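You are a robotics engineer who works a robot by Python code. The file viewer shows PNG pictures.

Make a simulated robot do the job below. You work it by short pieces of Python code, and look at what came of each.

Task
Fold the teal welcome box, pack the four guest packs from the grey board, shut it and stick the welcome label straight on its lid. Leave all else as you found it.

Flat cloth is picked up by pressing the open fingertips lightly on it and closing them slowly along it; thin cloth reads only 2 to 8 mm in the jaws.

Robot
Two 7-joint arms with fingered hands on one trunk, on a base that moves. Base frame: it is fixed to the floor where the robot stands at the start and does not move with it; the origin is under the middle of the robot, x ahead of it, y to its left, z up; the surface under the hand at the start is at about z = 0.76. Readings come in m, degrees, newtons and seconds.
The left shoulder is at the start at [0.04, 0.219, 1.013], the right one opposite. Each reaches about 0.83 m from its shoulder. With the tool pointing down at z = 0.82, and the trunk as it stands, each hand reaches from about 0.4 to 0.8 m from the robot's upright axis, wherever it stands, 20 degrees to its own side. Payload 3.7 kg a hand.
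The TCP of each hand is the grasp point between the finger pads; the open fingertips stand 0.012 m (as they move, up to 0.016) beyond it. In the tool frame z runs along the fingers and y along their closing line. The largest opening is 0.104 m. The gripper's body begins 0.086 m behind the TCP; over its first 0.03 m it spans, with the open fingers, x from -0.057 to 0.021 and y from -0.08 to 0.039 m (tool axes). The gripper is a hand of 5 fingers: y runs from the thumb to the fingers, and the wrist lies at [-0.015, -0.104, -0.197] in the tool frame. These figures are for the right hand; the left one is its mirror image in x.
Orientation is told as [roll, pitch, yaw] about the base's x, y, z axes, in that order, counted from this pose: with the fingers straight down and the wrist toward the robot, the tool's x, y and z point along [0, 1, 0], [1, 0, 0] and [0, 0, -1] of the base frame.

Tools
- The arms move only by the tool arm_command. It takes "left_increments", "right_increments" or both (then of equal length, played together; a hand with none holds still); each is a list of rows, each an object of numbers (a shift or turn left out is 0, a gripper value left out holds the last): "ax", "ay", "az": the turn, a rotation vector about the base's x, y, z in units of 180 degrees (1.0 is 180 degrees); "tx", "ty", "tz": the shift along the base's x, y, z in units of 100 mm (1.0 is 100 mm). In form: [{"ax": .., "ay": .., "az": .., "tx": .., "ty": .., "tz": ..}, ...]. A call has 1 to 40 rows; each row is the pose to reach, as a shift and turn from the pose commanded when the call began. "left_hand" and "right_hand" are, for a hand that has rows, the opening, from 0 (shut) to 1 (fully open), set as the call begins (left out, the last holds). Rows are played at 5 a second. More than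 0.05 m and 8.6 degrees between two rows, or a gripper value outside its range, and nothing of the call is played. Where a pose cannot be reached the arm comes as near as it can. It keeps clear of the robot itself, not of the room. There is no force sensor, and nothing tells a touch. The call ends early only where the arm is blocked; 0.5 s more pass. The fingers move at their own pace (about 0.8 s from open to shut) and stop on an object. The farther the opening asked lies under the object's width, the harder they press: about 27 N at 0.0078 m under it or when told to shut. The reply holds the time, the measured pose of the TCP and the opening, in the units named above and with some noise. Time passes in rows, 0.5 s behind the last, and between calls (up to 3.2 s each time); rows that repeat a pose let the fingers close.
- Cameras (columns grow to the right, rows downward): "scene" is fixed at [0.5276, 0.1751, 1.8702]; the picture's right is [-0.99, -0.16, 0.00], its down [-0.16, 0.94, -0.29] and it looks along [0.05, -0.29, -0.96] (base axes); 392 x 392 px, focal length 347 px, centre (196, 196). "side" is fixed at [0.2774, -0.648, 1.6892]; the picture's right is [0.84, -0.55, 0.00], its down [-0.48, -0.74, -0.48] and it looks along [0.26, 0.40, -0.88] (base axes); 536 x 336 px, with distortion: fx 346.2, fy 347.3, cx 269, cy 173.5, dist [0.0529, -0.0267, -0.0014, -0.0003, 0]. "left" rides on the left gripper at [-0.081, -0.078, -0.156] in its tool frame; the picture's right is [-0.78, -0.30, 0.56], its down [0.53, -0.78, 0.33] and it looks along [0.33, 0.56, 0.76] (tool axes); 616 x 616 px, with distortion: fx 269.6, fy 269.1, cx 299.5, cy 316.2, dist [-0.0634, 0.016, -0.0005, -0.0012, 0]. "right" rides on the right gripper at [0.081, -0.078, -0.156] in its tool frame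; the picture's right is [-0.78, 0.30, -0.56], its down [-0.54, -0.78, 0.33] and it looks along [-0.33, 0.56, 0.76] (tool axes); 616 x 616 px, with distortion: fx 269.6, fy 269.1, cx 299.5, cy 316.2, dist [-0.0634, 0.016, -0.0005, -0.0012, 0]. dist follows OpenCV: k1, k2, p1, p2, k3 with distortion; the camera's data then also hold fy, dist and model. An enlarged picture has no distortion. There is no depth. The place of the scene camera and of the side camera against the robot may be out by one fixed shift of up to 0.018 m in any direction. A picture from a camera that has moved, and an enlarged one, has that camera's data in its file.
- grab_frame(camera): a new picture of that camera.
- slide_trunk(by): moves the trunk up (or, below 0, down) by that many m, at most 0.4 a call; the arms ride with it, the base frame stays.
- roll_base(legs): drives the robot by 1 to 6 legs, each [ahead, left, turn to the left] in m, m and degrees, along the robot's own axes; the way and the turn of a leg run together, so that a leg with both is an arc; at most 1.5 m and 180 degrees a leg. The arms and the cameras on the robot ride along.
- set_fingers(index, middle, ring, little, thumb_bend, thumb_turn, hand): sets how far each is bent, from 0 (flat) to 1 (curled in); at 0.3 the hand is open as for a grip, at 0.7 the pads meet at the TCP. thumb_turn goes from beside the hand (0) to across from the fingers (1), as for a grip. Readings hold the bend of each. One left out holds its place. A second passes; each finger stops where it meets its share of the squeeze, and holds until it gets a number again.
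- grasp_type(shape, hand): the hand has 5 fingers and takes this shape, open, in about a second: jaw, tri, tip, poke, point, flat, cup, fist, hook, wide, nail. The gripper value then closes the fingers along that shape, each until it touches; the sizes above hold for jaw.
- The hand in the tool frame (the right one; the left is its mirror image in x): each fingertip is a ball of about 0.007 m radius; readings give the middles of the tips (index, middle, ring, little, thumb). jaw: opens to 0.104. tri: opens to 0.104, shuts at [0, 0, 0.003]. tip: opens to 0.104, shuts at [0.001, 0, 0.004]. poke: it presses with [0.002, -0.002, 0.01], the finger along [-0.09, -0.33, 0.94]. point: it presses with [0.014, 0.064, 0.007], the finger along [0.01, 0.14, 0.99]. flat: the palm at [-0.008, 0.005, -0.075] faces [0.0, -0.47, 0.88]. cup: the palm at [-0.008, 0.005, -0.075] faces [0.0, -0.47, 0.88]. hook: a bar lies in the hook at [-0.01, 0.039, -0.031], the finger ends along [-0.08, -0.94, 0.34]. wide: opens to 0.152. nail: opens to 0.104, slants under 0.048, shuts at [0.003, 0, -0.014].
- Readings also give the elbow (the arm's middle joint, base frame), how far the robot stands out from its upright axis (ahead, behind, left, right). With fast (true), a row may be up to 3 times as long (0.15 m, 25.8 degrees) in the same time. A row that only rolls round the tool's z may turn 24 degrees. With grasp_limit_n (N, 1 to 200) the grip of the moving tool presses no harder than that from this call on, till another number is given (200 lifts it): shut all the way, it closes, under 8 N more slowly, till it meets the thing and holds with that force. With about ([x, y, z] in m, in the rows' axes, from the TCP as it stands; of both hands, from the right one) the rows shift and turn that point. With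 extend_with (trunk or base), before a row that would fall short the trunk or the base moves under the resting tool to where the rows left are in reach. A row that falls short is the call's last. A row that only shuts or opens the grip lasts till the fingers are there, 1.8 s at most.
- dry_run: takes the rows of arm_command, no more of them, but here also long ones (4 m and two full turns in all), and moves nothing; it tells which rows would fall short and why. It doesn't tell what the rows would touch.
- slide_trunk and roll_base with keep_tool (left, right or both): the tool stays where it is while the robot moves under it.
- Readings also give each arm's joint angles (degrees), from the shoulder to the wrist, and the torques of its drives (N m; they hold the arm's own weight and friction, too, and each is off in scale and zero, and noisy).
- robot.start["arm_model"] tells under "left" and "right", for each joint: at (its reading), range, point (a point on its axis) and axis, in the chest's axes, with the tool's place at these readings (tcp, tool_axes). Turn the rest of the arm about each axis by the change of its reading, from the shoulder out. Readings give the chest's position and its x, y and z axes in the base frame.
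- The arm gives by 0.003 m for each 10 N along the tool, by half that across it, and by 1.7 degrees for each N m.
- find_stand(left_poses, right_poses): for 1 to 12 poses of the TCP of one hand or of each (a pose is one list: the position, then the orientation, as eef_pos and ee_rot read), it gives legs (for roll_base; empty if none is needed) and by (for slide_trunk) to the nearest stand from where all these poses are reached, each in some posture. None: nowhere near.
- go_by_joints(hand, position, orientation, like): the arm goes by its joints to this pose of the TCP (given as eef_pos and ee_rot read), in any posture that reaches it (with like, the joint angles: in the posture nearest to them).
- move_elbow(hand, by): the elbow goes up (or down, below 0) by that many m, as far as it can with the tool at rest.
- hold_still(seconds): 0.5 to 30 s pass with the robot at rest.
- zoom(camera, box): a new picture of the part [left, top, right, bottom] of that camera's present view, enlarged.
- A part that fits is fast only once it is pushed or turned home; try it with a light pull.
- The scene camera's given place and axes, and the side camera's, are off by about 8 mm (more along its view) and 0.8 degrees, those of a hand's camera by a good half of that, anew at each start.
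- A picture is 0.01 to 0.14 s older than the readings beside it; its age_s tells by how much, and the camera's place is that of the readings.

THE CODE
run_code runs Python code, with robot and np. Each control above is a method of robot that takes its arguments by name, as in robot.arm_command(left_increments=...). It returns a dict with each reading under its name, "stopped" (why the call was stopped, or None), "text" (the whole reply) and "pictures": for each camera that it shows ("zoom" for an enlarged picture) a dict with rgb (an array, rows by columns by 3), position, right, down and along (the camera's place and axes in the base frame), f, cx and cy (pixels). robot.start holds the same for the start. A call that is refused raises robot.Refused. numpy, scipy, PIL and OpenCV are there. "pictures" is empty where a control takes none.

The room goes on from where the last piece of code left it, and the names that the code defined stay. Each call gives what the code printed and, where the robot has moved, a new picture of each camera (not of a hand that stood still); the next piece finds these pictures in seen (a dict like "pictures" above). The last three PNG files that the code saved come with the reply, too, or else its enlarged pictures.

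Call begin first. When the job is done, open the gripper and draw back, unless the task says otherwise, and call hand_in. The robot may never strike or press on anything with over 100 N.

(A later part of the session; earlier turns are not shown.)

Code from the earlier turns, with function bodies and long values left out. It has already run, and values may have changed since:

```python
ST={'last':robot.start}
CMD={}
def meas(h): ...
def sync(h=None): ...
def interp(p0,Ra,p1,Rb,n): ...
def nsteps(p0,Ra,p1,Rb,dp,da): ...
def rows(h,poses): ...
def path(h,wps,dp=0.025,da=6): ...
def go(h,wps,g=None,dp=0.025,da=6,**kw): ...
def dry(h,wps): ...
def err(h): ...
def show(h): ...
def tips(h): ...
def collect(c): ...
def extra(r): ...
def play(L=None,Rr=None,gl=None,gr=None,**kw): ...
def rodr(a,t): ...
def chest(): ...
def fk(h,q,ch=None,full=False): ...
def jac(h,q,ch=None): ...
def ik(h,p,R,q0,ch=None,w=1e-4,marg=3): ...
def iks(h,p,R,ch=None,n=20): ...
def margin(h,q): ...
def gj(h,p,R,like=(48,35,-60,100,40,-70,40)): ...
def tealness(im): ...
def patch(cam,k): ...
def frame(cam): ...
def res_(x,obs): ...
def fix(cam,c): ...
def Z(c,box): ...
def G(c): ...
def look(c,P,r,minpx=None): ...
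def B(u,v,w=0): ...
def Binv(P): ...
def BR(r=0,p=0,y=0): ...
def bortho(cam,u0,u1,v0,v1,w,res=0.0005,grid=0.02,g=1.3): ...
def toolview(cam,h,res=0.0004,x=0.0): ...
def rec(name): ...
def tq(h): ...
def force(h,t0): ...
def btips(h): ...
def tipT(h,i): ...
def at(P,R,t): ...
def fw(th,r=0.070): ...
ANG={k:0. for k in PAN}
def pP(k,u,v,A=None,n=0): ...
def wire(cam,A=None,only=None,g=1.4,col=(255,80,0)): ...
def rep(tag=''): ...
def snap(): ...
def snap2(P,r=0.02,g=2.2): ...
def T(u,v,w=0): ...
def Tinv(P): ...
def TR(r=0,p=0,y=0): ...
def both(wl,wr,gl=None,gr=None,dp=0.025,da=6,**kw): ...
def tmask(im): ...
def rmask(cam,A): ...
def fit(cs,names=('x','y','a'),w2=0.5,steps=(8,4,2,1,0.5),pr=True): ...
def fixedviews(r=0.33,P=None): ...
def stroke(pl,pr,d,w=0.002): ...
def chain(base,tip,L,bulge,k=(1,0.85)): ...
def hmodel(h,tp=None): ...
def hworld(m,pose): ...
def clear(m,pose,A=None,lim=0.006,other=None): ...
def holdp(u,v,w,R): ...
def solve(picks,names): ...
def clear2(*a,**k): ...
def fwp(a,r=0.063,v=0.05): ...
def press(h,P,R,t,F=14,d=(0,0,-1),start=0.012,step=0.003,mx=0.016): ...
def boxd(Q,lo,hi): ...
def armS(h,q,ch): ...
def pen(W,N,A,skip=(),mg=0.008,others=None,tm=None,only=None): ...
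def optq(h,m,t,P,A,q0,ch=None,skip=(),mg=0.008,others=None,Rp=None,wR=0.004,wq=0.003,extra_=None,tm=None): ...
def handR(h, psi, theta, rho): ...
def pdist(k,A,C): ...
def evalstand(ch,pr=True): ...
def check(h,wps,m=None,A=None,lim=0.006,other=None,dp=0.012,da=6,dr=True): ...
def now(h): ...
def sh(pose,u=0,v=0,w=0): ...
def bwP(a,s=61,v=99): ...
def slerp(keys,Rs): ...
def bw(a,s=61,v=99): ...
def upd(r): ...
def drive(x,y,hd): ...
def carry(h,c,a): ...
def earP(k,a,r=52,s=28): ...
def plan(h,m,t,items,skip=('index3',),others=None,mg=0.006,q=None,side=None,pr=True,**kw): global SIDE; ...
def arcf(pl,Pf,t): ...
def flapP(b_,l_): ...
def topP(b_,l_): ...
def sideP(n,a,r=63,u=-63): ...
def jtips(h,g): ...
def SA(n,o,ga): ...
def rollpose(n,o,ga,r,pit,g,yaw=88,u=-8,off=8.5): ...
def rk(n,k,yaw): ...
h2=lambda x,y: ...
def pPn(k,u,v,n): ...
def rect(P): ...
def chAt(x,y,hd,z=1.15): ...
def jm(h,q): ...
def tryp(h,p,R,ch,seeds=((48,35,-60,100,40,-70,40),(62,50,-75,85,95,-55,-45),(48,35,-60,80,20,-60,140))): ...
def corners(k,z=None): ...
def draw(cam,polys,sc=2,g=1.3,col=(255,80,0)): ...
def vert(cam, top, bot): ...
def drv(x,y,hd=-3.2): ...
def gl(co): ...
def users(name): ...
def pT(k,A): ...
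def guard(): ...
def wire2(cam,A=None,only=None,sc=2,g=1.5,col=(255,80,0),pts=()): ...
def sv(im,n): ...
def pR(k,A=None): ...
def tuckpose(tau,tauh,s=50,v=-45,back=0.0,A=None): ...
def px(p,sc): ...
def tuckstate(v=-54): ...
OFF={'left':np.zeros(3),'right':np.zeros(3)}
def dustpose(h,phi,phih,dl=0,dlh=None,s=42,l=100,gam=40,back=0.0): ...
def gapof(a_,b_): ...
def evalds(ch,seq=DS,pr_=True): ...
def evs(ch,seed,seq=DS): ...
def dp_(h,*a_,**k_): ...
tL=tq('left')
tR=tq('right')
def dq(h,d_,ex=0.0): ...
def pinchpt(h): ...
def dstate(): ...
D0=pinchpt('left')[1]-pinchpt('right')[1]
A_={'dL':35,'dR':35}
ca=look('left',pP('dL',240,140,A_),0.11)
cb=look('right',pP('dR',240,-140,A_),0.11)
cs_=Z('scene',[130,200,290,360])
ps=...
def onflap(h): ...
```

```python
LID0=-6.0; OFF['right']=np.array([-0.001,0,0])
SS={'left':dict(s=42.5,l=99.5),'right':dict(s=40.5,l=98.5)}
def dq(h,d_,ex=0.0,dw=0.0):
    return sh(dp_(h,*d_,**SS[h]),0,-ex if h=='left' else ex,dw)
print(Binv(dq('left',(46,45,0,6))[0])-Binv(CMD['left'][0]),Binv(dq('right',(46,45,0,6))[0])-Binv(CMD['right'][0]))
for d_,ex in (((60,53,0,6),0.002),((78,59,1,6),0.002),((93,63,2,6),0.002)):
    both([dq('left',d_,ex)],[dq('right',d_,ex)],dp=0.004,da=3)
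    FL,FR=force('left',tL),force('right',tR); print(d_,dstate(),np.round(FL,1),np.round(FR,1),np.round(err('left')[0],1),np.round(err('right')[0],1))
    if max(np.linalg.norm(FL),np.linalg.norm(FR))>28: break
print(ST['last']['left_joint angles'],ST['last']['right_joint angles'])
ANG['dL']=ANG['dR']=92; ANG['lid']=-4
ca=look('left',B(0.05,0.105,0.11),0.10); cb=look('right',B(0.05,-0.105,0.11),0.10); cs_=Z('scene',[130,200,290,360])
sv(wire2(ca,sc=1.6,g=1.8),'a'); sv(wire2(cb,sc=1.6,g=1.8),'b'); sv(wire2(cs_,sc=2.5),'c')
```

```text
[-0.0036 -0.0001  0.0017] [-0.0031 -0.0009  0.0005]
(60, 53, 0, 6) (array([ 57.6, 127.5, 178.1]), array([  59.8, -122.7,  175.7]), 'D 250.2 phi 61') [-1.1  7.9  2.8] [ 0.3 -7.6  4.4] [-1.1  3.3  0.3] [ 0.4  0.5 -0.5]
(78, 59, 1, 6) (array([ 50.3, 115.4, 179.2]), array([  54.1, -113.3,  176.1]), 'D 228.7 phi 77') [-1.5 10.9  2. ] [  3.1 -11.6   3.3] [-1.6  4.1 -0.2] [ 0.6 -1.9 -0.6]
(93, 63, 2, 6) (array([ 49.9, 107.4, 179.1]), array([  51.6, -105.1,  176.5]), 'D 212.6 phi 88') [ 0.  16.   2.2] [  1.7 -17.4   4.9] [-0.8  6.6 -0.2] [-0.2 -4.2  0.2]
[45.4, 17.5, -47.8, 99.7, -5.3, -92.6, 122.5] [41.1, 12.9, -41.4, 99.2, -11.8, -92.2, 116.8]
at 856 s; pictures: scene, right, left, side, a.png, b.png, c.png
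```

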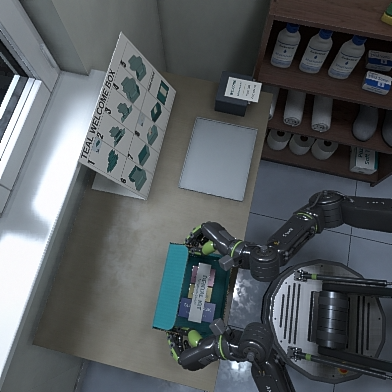

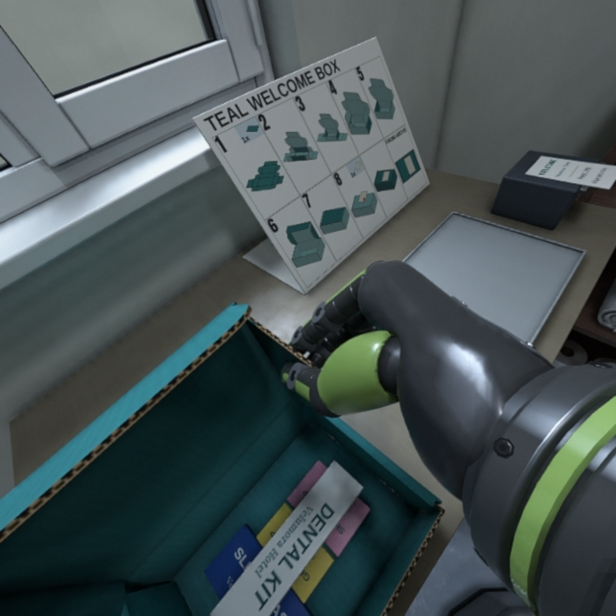

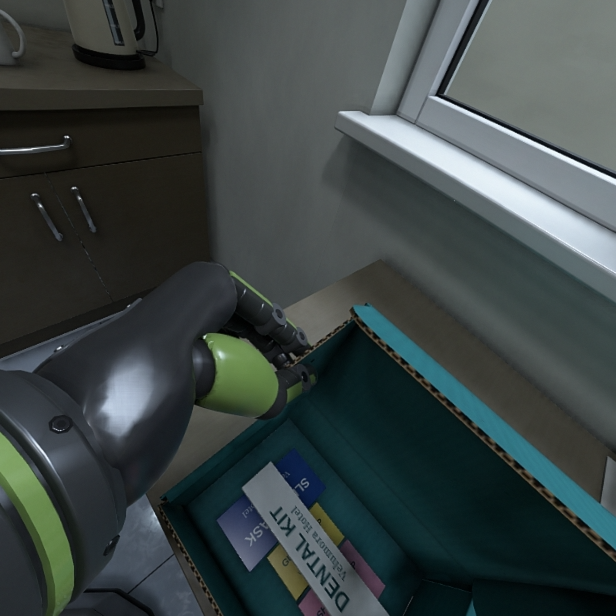

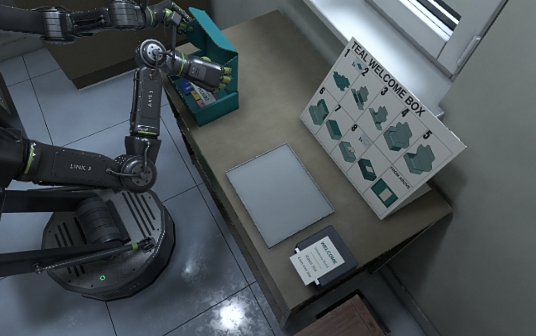

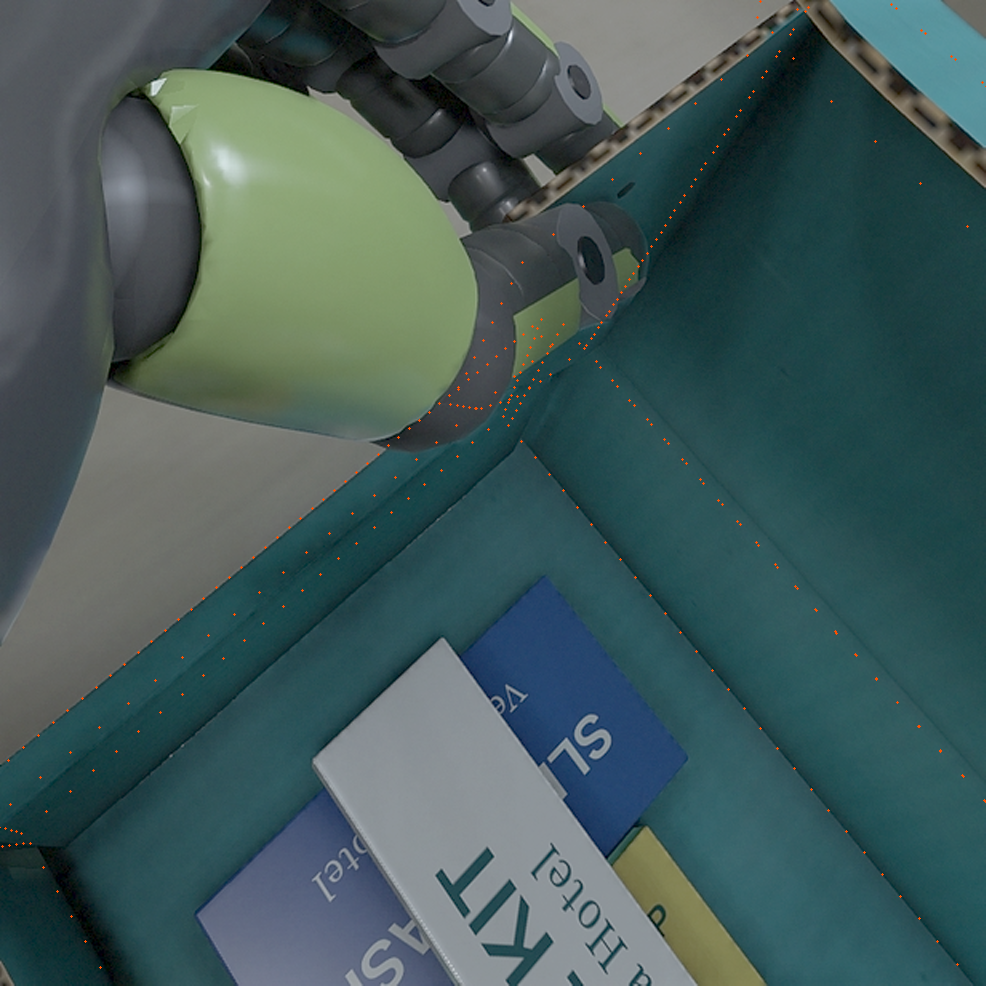

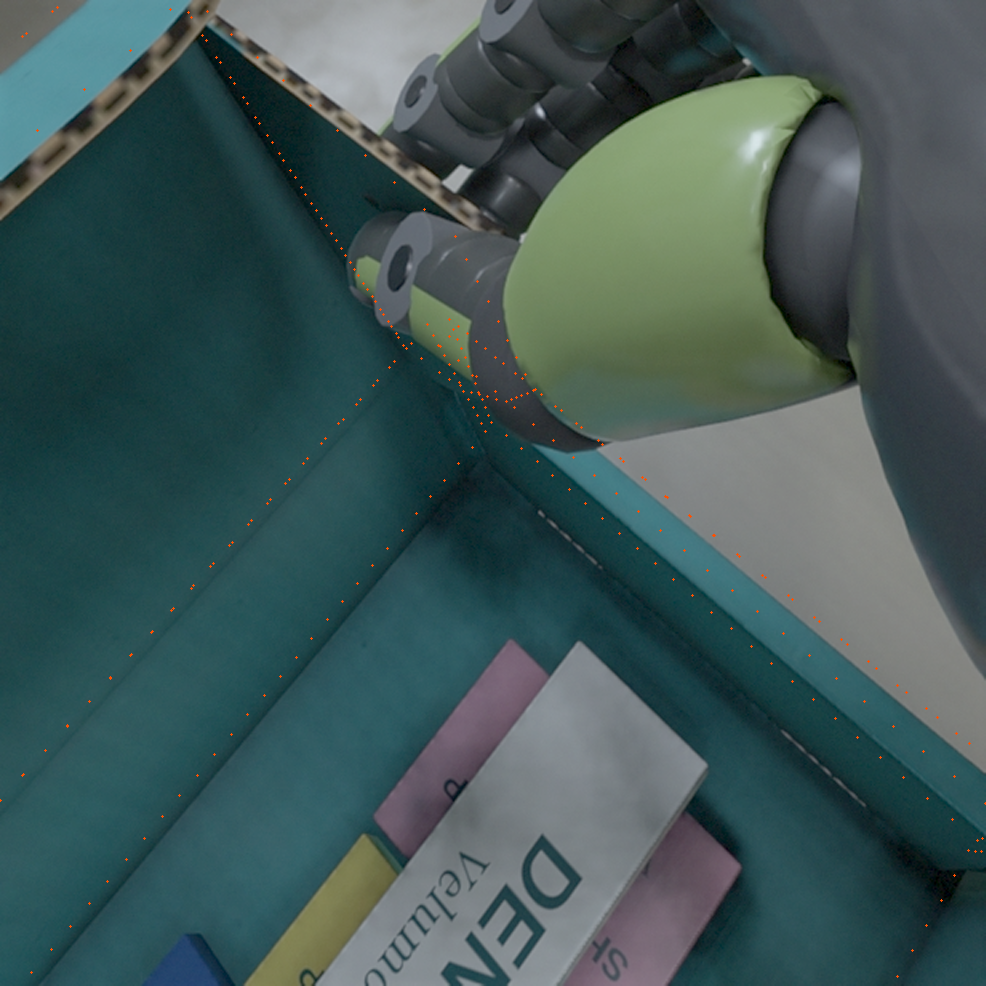

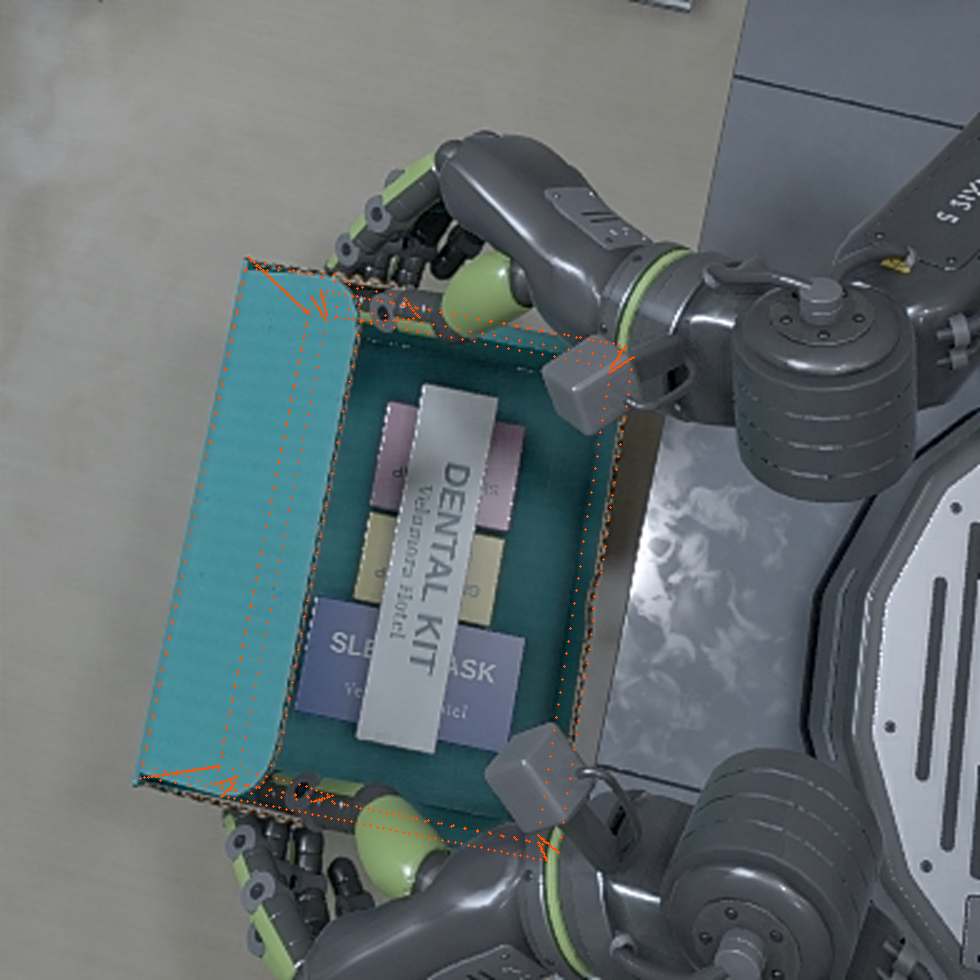

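```python
d_=(93,70,2,6)
print('model gap',gapof(hworld(hmodel('left',jtips('left',0.02)),dq('left',d_,0.001))[0],hworld(hmodel('right',jtips('right',0.02)),dq('right',d_,0.001))[0]))
both([dq('left',d_,0.001)],[dq('right',d_,0.001)],dp=0.004,da=2,grasp_limit_n=14)
FL,FR=force('left',tL),force('right',tR); print(d_,dstate(),np.round(FL,1),np.round(FR,1),np.round(err('left')[0],1),np.round(err('right')[0],1),ST['last']['stopped'])
print(ST['last']['left_fingertips']); print(ST['last']['right_fingertips'])
ca=look('left',B(0.06,0.105,0.15),0.09); cb=look('right',B(0.06,-0.105,0.15),0.09); cs_=Z('scene',[140,220,250,345]); cc_=look('side',B(0.03,-0.08,0.13),0.13)
sv(wire2(cs_,sc=3),'a'); sv(wire2(cb,sc=1.4,g=1.8),'b'); sv(wire2(ca,sc=1.4,g=1.8),'c')
```

```text
model gap 0.0392965882767085
(93, 70, 2, 6) (array([ 47.7, 104.1, 177.8]), array([  52.8, -102.4,  175.9]), 'D 206.5 phi 92') [ 2.5 10.7  1.5] [  3.8 -11.6   2.9] [-2.3  3.5  0.2] [ 0.7 -0.9 -0.6] None
[[-0.007, 0.0053, 0.0049], [0.0108, 0.0024, 0.0039], [0.0271, 0.002, -0.0008], [0.0431, 0.0021, -0.0121], [0.0004, -0.0103, 0.003]]
[[0.0068, 0.0055, 0.0038], [-0.011, 0.0031, 0.0047], [-0.027, -0.002, -0.0014], [-0.042, 0.0008, -0.0116], [-0.0001, -0.009, 0.0033]]
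at 857 s; pictures: scene, right, left, side, a.png, b.png, c.png
```

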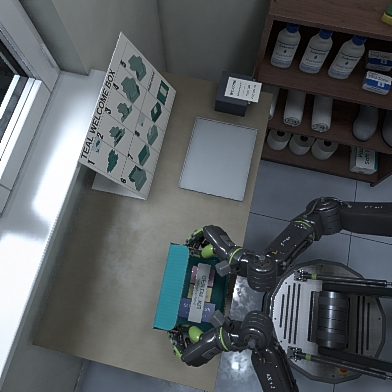

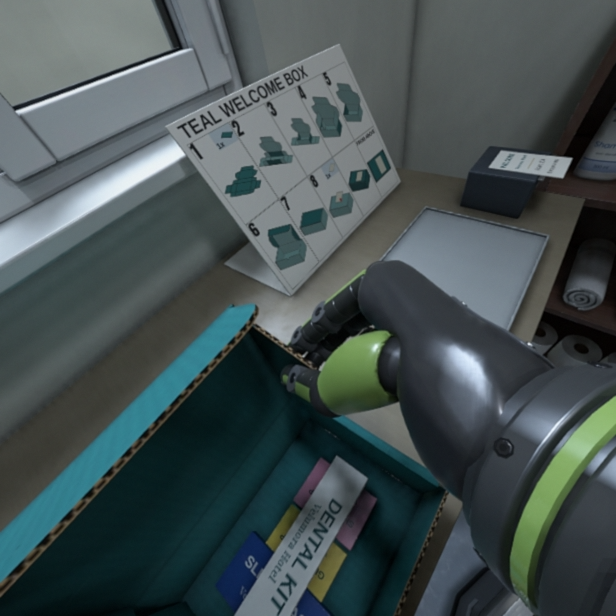

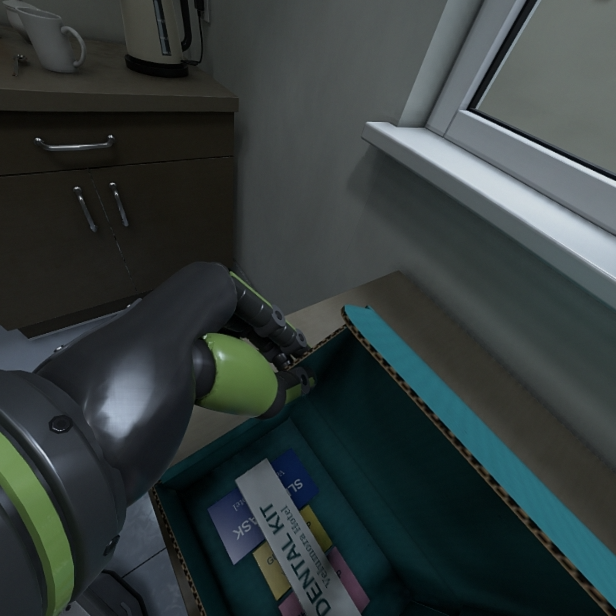

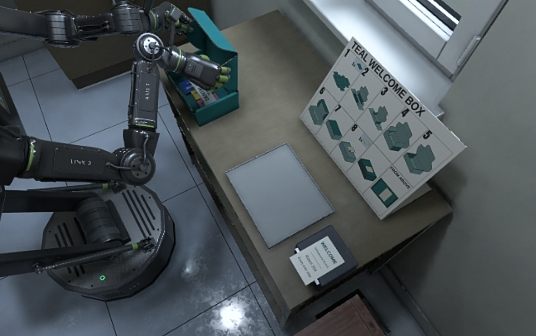

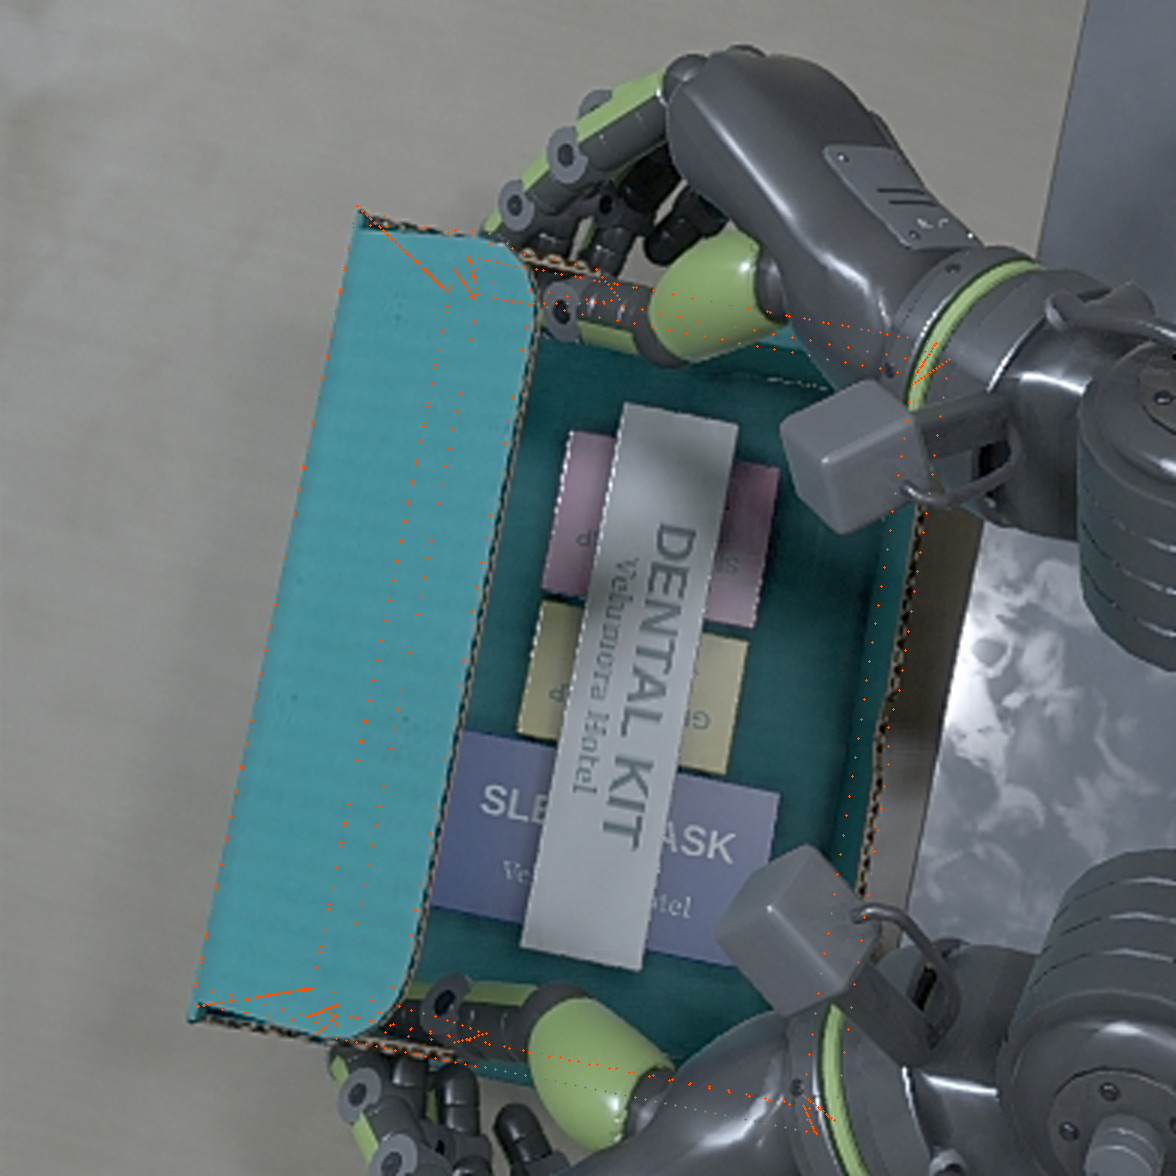

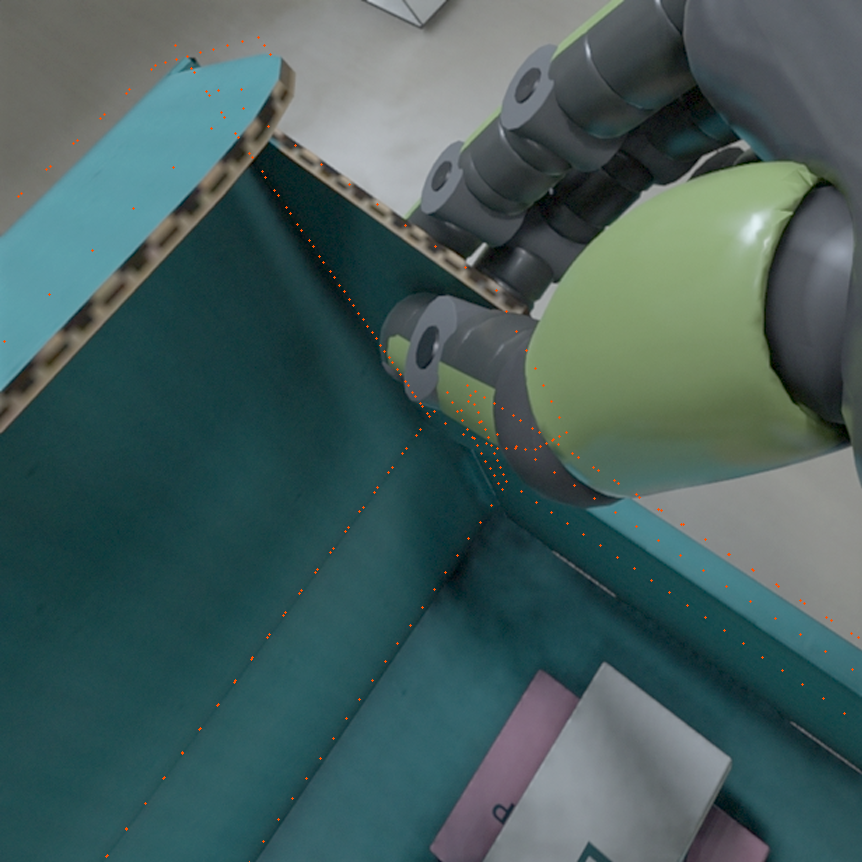

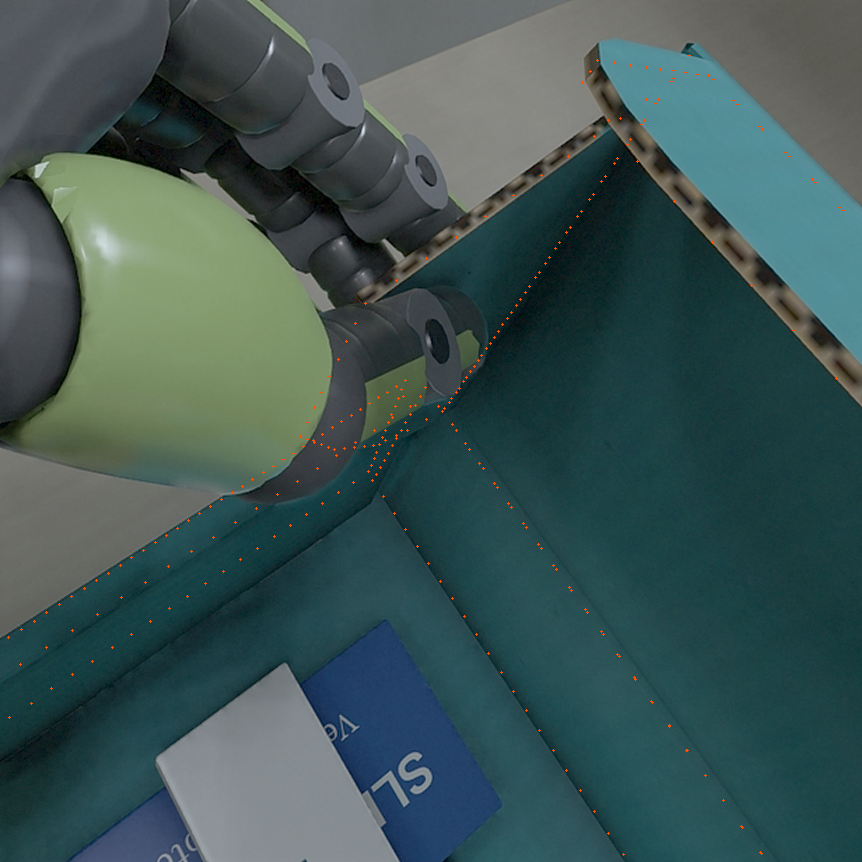

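```python
for d_ in ((93,70,2,6),(93,70,12,14),(93,70,22,21),(93,70,32,28)):
    both([dq('left',d_,0.003)],[dq('right',d_,0.003)],dp=0.005,da=2)
    FL,FR=force('left',tL),force('right',tR); print(d_,dstate(),np.round(FL,1),np.round(FR,1),np.round(err('left')[0],1),np.round(err('right')[0],1),ST['last']['stopped'])
    if max(abs(err('left')[0][2]),abs(err('right')[0][2]))>6: break
ANG['dL']=ANG['dR']=93; ANG['lid']=LID0+d_[2]
print(ST['last']['left_joint angles'],ST['last']['right_joint angles'])
ca=look('left',B(0.04,0.105,0.11),0.09); cb=look('right',B(0.04,-0.105,0.11),0.09); cc_=look('side',B(0.0,-0.05,0.11),0.15)
sv(wire2(cc_,sc=2),'a'); sv(wire2(cb,sc=1.4,g=1.8),'b'); sv(wire2(ca,sc=1.4,g=1.8),'c')
```

```text
(93, 70, 2, 6) (array([ 51. , 104.5, 179.2]), array([  52. , -101.4,  176.1]), 'D 205.9 phi 93') [ 4.  12.4  0.9] [  4.  -13.3   2.9] [-0.5  5.4 -0.3] [-0.1 -1.9 -0.3] None
(93, 70, 12, 14) (array([ 32.9, 102.6, 173. ]), array([  33.4, -100.1,  170.4]), 'D 202.7 phi 95') [ 3.9 12.   2.2] [  5.2 -12.4   4.3] [-1.3  4.2  0.1] [-1.5 -0.5  0.7] None
(93, 70, 22, 21) (array([ 13.2, 101.9, 163.2]), array([  17.3, -100.4,  163.7]), 'D 202.3 phi 95') [9.5 7.7 5.1] [ 8.2 -9.9  6.1] [-1.9  3.   2.8] [-1.3 -1.   2.8] None
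(93, 70, 32, 28) (array([  0.2, 104. , 153.2]), array([  4.7, -99.3, 152. ]), 'D 203.3 phi 95') [12.6  9.1  2.3] [11.6 -9.1  7.9] [-1.9  5.4  2.1] [0.3 0.1 3. ] None
[32.7, 20.1, -59.3, 105.4, -36.4, -88.8, 146.8] [27.6, 16.1, -52.4, 104.6, -41.4, -85.5, 141.9]
at 862 s; pictures: scene, right, left, side, a.png, b.png, c.png
```

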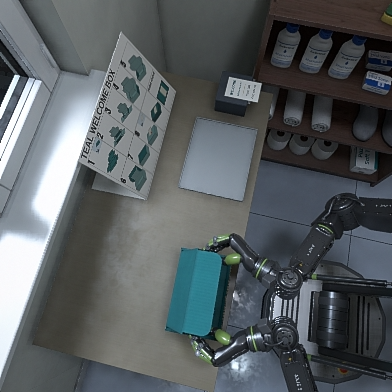

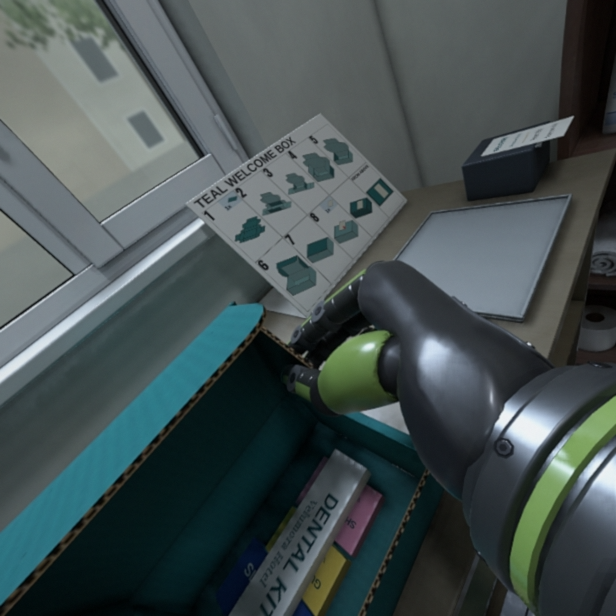

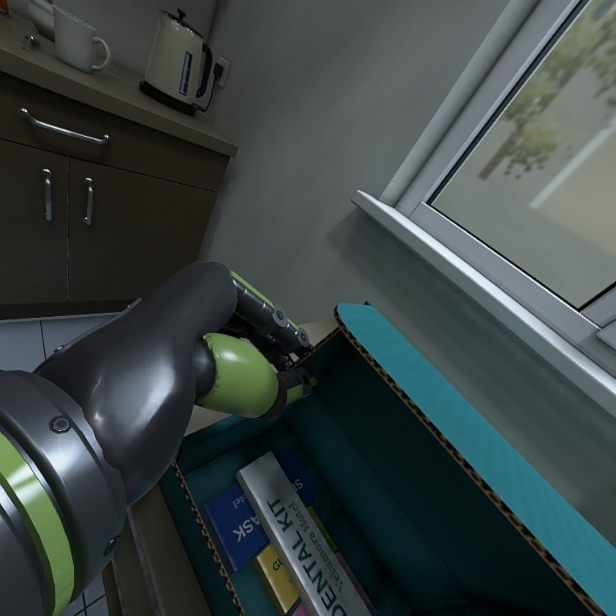

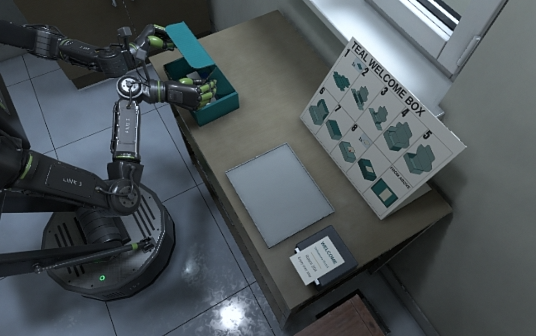

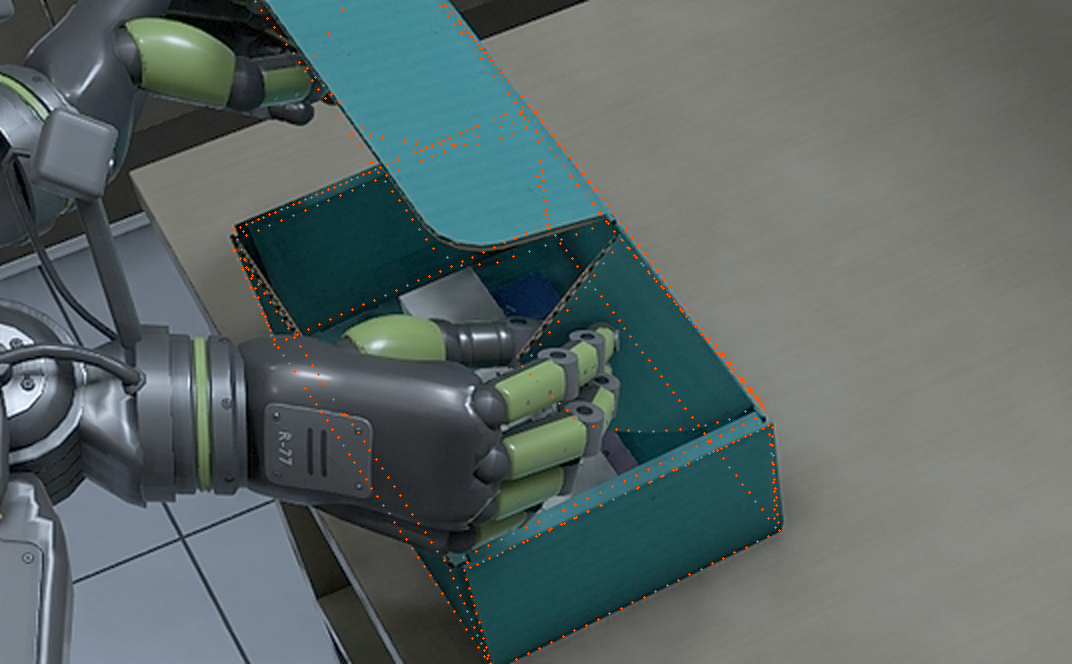

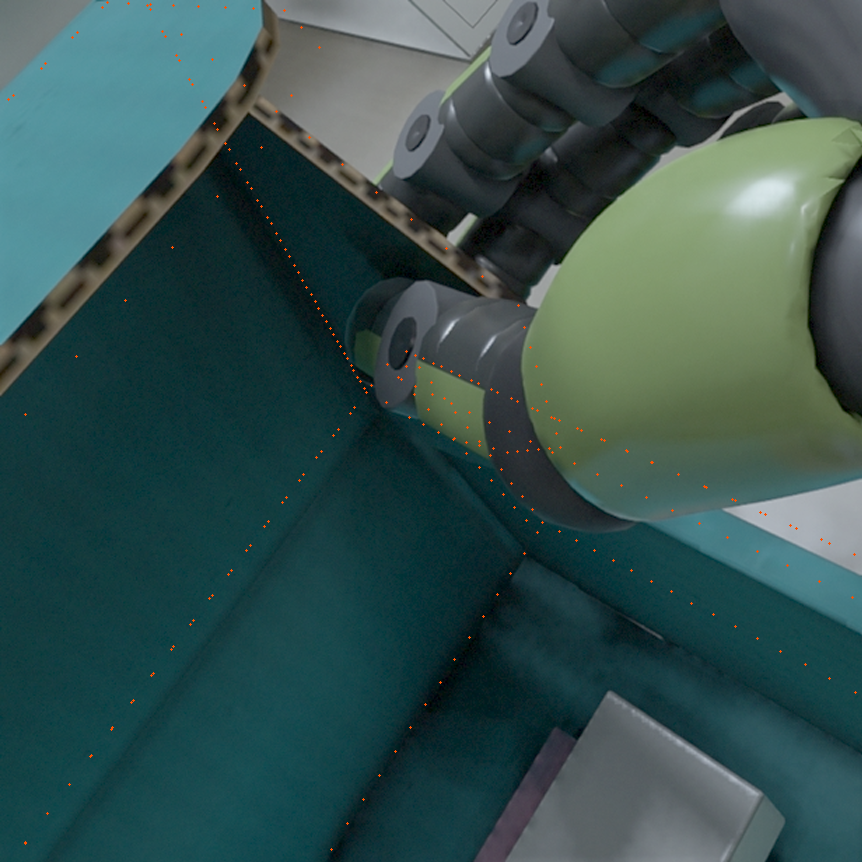

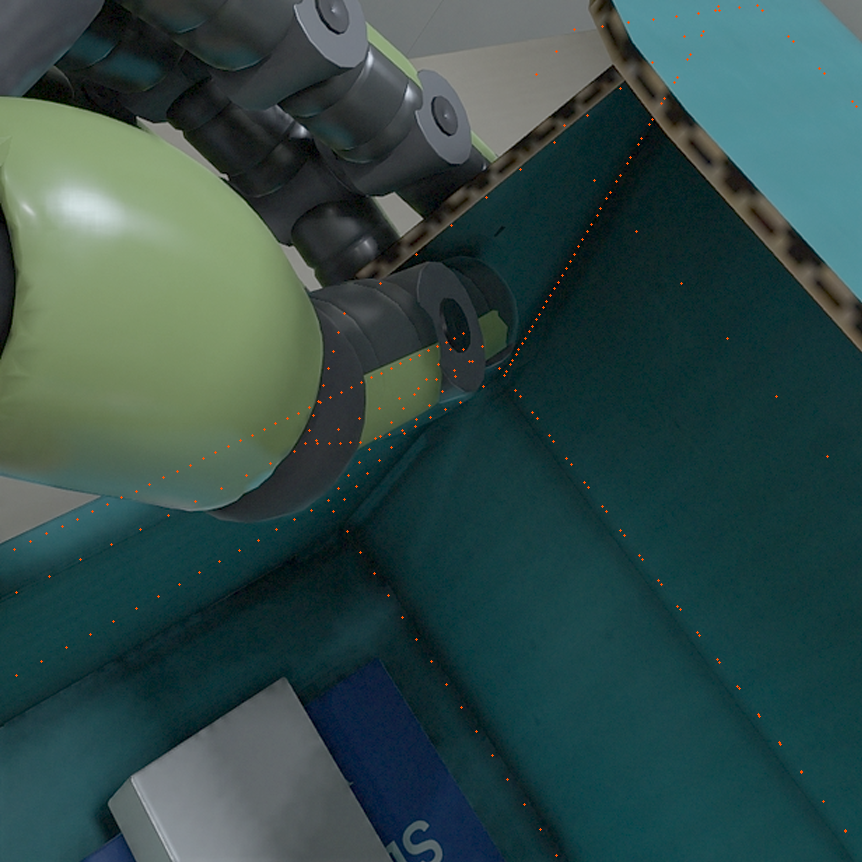

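```python
for d_ in ((93,70,42,33),(93,70,50,36),(93,70,54,37)):
    out=[]
    for h in('left','right'):
        W_,N_=hworld(hmodel(h),dq(h,d_,0.002)); A_={**ANG,'lid':LID0+d_[2]}
        for k_ in('front','tuck','s'+h[0].upper()):
            ds=pdist(k_,A_,W_[:,:3])-W_[:,3]; out.append((k_,str(N_[np.argmin(ds)]),round(ds.min()*1000)))
    print(d_,out)
for d_ in ((93,70,42,33),(93,70,50,36)):
    both([dq('left',d_,0.002)],[dq('right',d_,0.002)],dp=0.005,da=2)
    FL,FR=force('left',tL),force('right',tR); print(d_,dstate(),np.round(FL,1),np.round(FR,1),np.round(err('left')[0],1),np.round(err('right')[0],1),ST['last']['stopped'])
    if max(abs(err('left')[0][2]),abs(err('right')[0][2]))>7: break
ANG['lid']=LID0+d_[2]-1
print(ST['last']['left_joint angles'],ST['last']['right_joint angles'])
ca=look('left',B(0.04,0.105,0.08),0.09); cb=look('right',B(0.04,-0.105,0.08),0.09); cc_=look('side',B(0.0,-0.05,0.11),0.15)
sv(wire2(cc_,sc=2),'a'); sv(wire2(cb,sc=1.4,g=2.2),'b'); sv(wire2(ca,sc=1.4,g=2.2),'c')
```

```text
(93, 70, 42, 33) [('front', 'little2', 38), ('tuck', 'thumb1', 25), ('sL', 'little3', 15), ('front', 'little2', 39), ('tuck', 'thumb1', 25), ('sR', 'little3', 16)]
(93, 70, 50, 36) [('front', 'little2', 25), ('tuck', 'thumb1', 19), ('sL', 'little3', 1), ('front', 'little2', 26), ('tuck', 'thumb1', 18), ('sR', 'little3', 2)]
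(93, 70, 54, 37) [('front', 'little2', 20), ('tuck', 'thumb1', 15), ('sL', 'little3', -6), ('front', 'little2', 20), ('tuck', 'thumb1', 14), ('sR', 'little3', -5)]
(93, 70, 42, 33) (array([-14.1, 104.1, 139.6]), array([  -7.9, -100.6,  140. ]), 'D 204.7 phi 94') [14.1  9.1  3.2] [14.1 -8.7  8.3] [-4.1  4.4  3.7] [-1.2 -0.1  3.7] None
(93, 70, 50, 36) (array([-18.9, 103.4, 126. ]), array([ -16.2, -101.5,  127.8]), 'D 204.9 phi 93') [15.9  8.4  4.3] [17.  -7.6  6.5] [-1.2  3.8  3.1] [-1.8 -0.9  4.2] None
[28.0, 21.5, -64.1, 101.7, -48.9, -85.5, 159.1] [22.6, 18.1, -56.9, 101.3, -53.6, -81.8, 155.3]
at 864 s; pictures: scene, right, left, side, a.png, b.png, c.png
```

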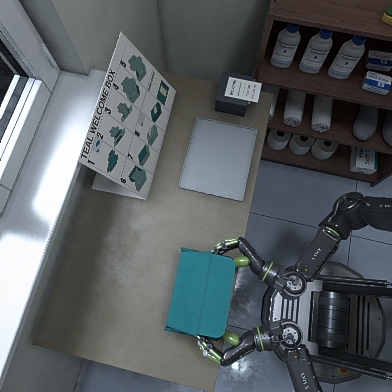

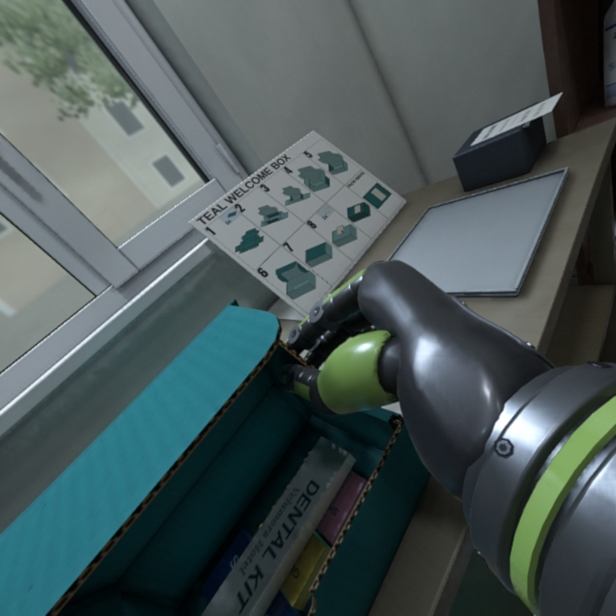

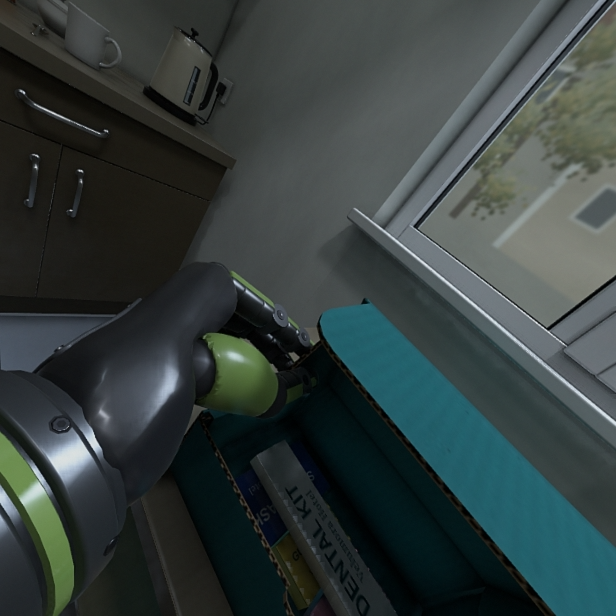

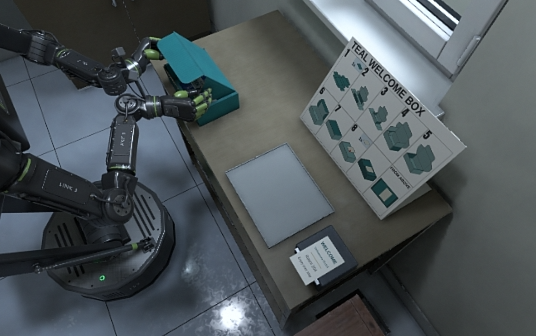

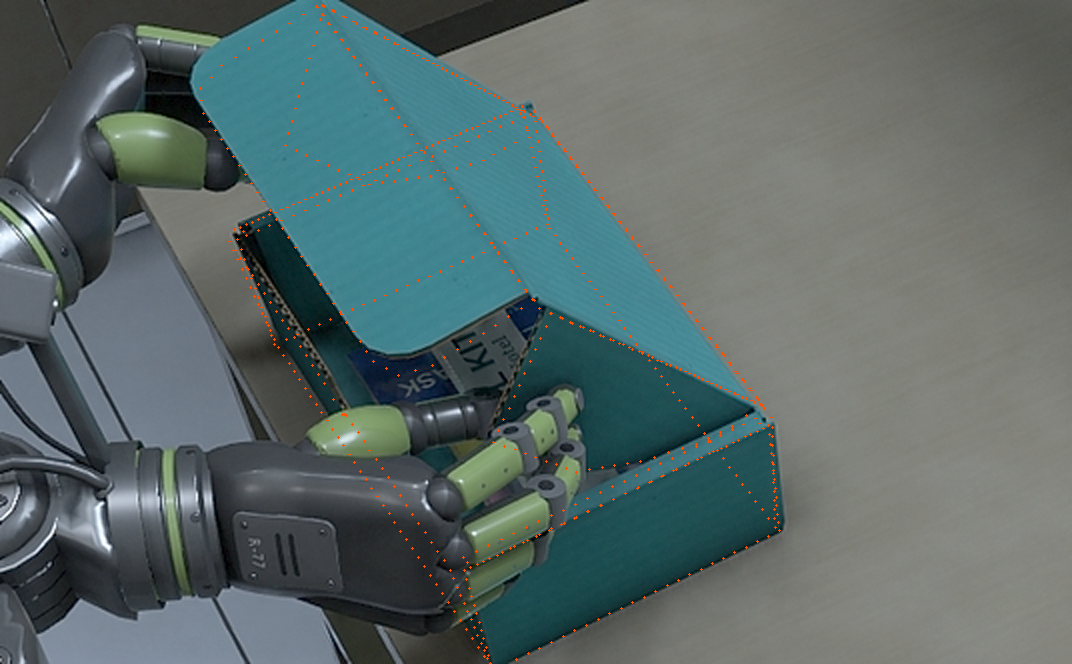

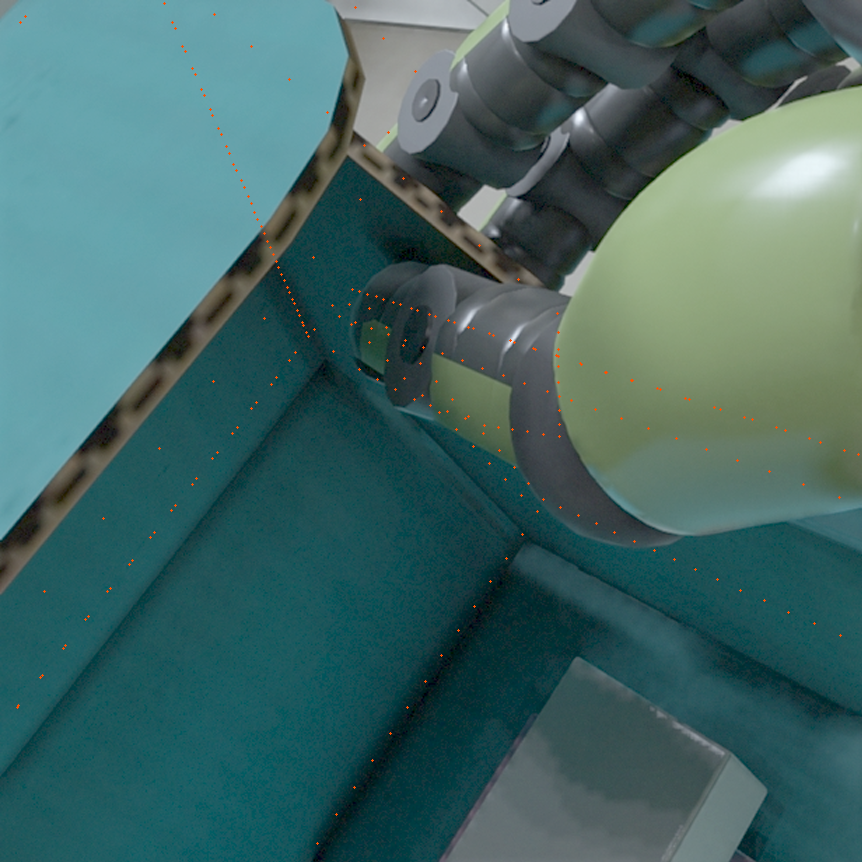

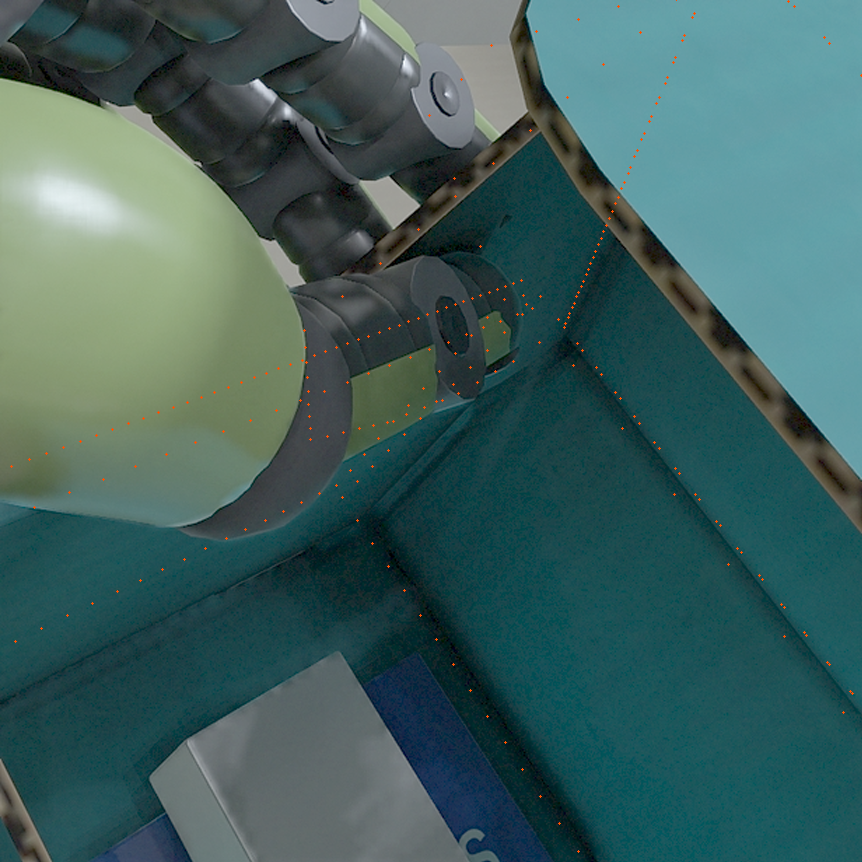

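```python
d_=(89,68,49,35)
both([dq('left',d_,-0.001)],[dq('right',d_,-0.001)],dp=0.004,da=2)
print(dstate(),np.round(force('left',tL),1),np.round(force('right',tR),1))
go('right',[(None,None)]*2,g=0.22)
p_,R_=CMD['right']
wr=[(p_-R_[:,2]*0.02+B(0,0,0.004)-B(0,0,0),R_),(p_-R_[:,2]*0.05+B(0,-0.006,0.008)-B(0,0,0),R_),(p_-R_[:,2]*0.07+B(0,-0.06,0.02)-B(0,0,0),R_)]
ANG['dL']=ANG['dR']=88; ANG['lid']=LID0+47
check('right',wr,hmodel('right'),other=now('left'),lim=0.012)
go('right',wr[:2],dp=0.008); go('right',wr[2:],dp=0.02)
print(dstate(),np.round(force('left',tL),1))
cb=look('right',B(0.0,0,0.1),0.17); cc_=look('side',B(0.0,-0.02,0.11),0.16); cs_=Z('scene',[150,230,270,350])
sv(wire2(cc_,sc=2),'a'); sv(wire2(cb,sc=1.6,g=2.0),'b'); sv(wire2(cs_,sc=2.5),'c')
```

```text
(array([-20.4, 106.8, 126.7]), array([ -15.6, -104.4,  127.2]), 'D 211.1 phi 89') [15.9  5.   2.4] [15.3 -4.9  5.2]
right clear {'dR': ('thumb3', 4.6, '2/11')} margin 19 ikerr 0.0 q [ 14.  38. -52. 125. -46. -82. 152.]
   every row is in reach
(array([-20.5, 104.9, 123.3]), array([ -76.9, -187.5,  163.8]), 'D 292.4 phi 11') [16.9  1.5  4.2]
at 871 s; pictures: scene, right, side, a.png, b.png, c.png
```

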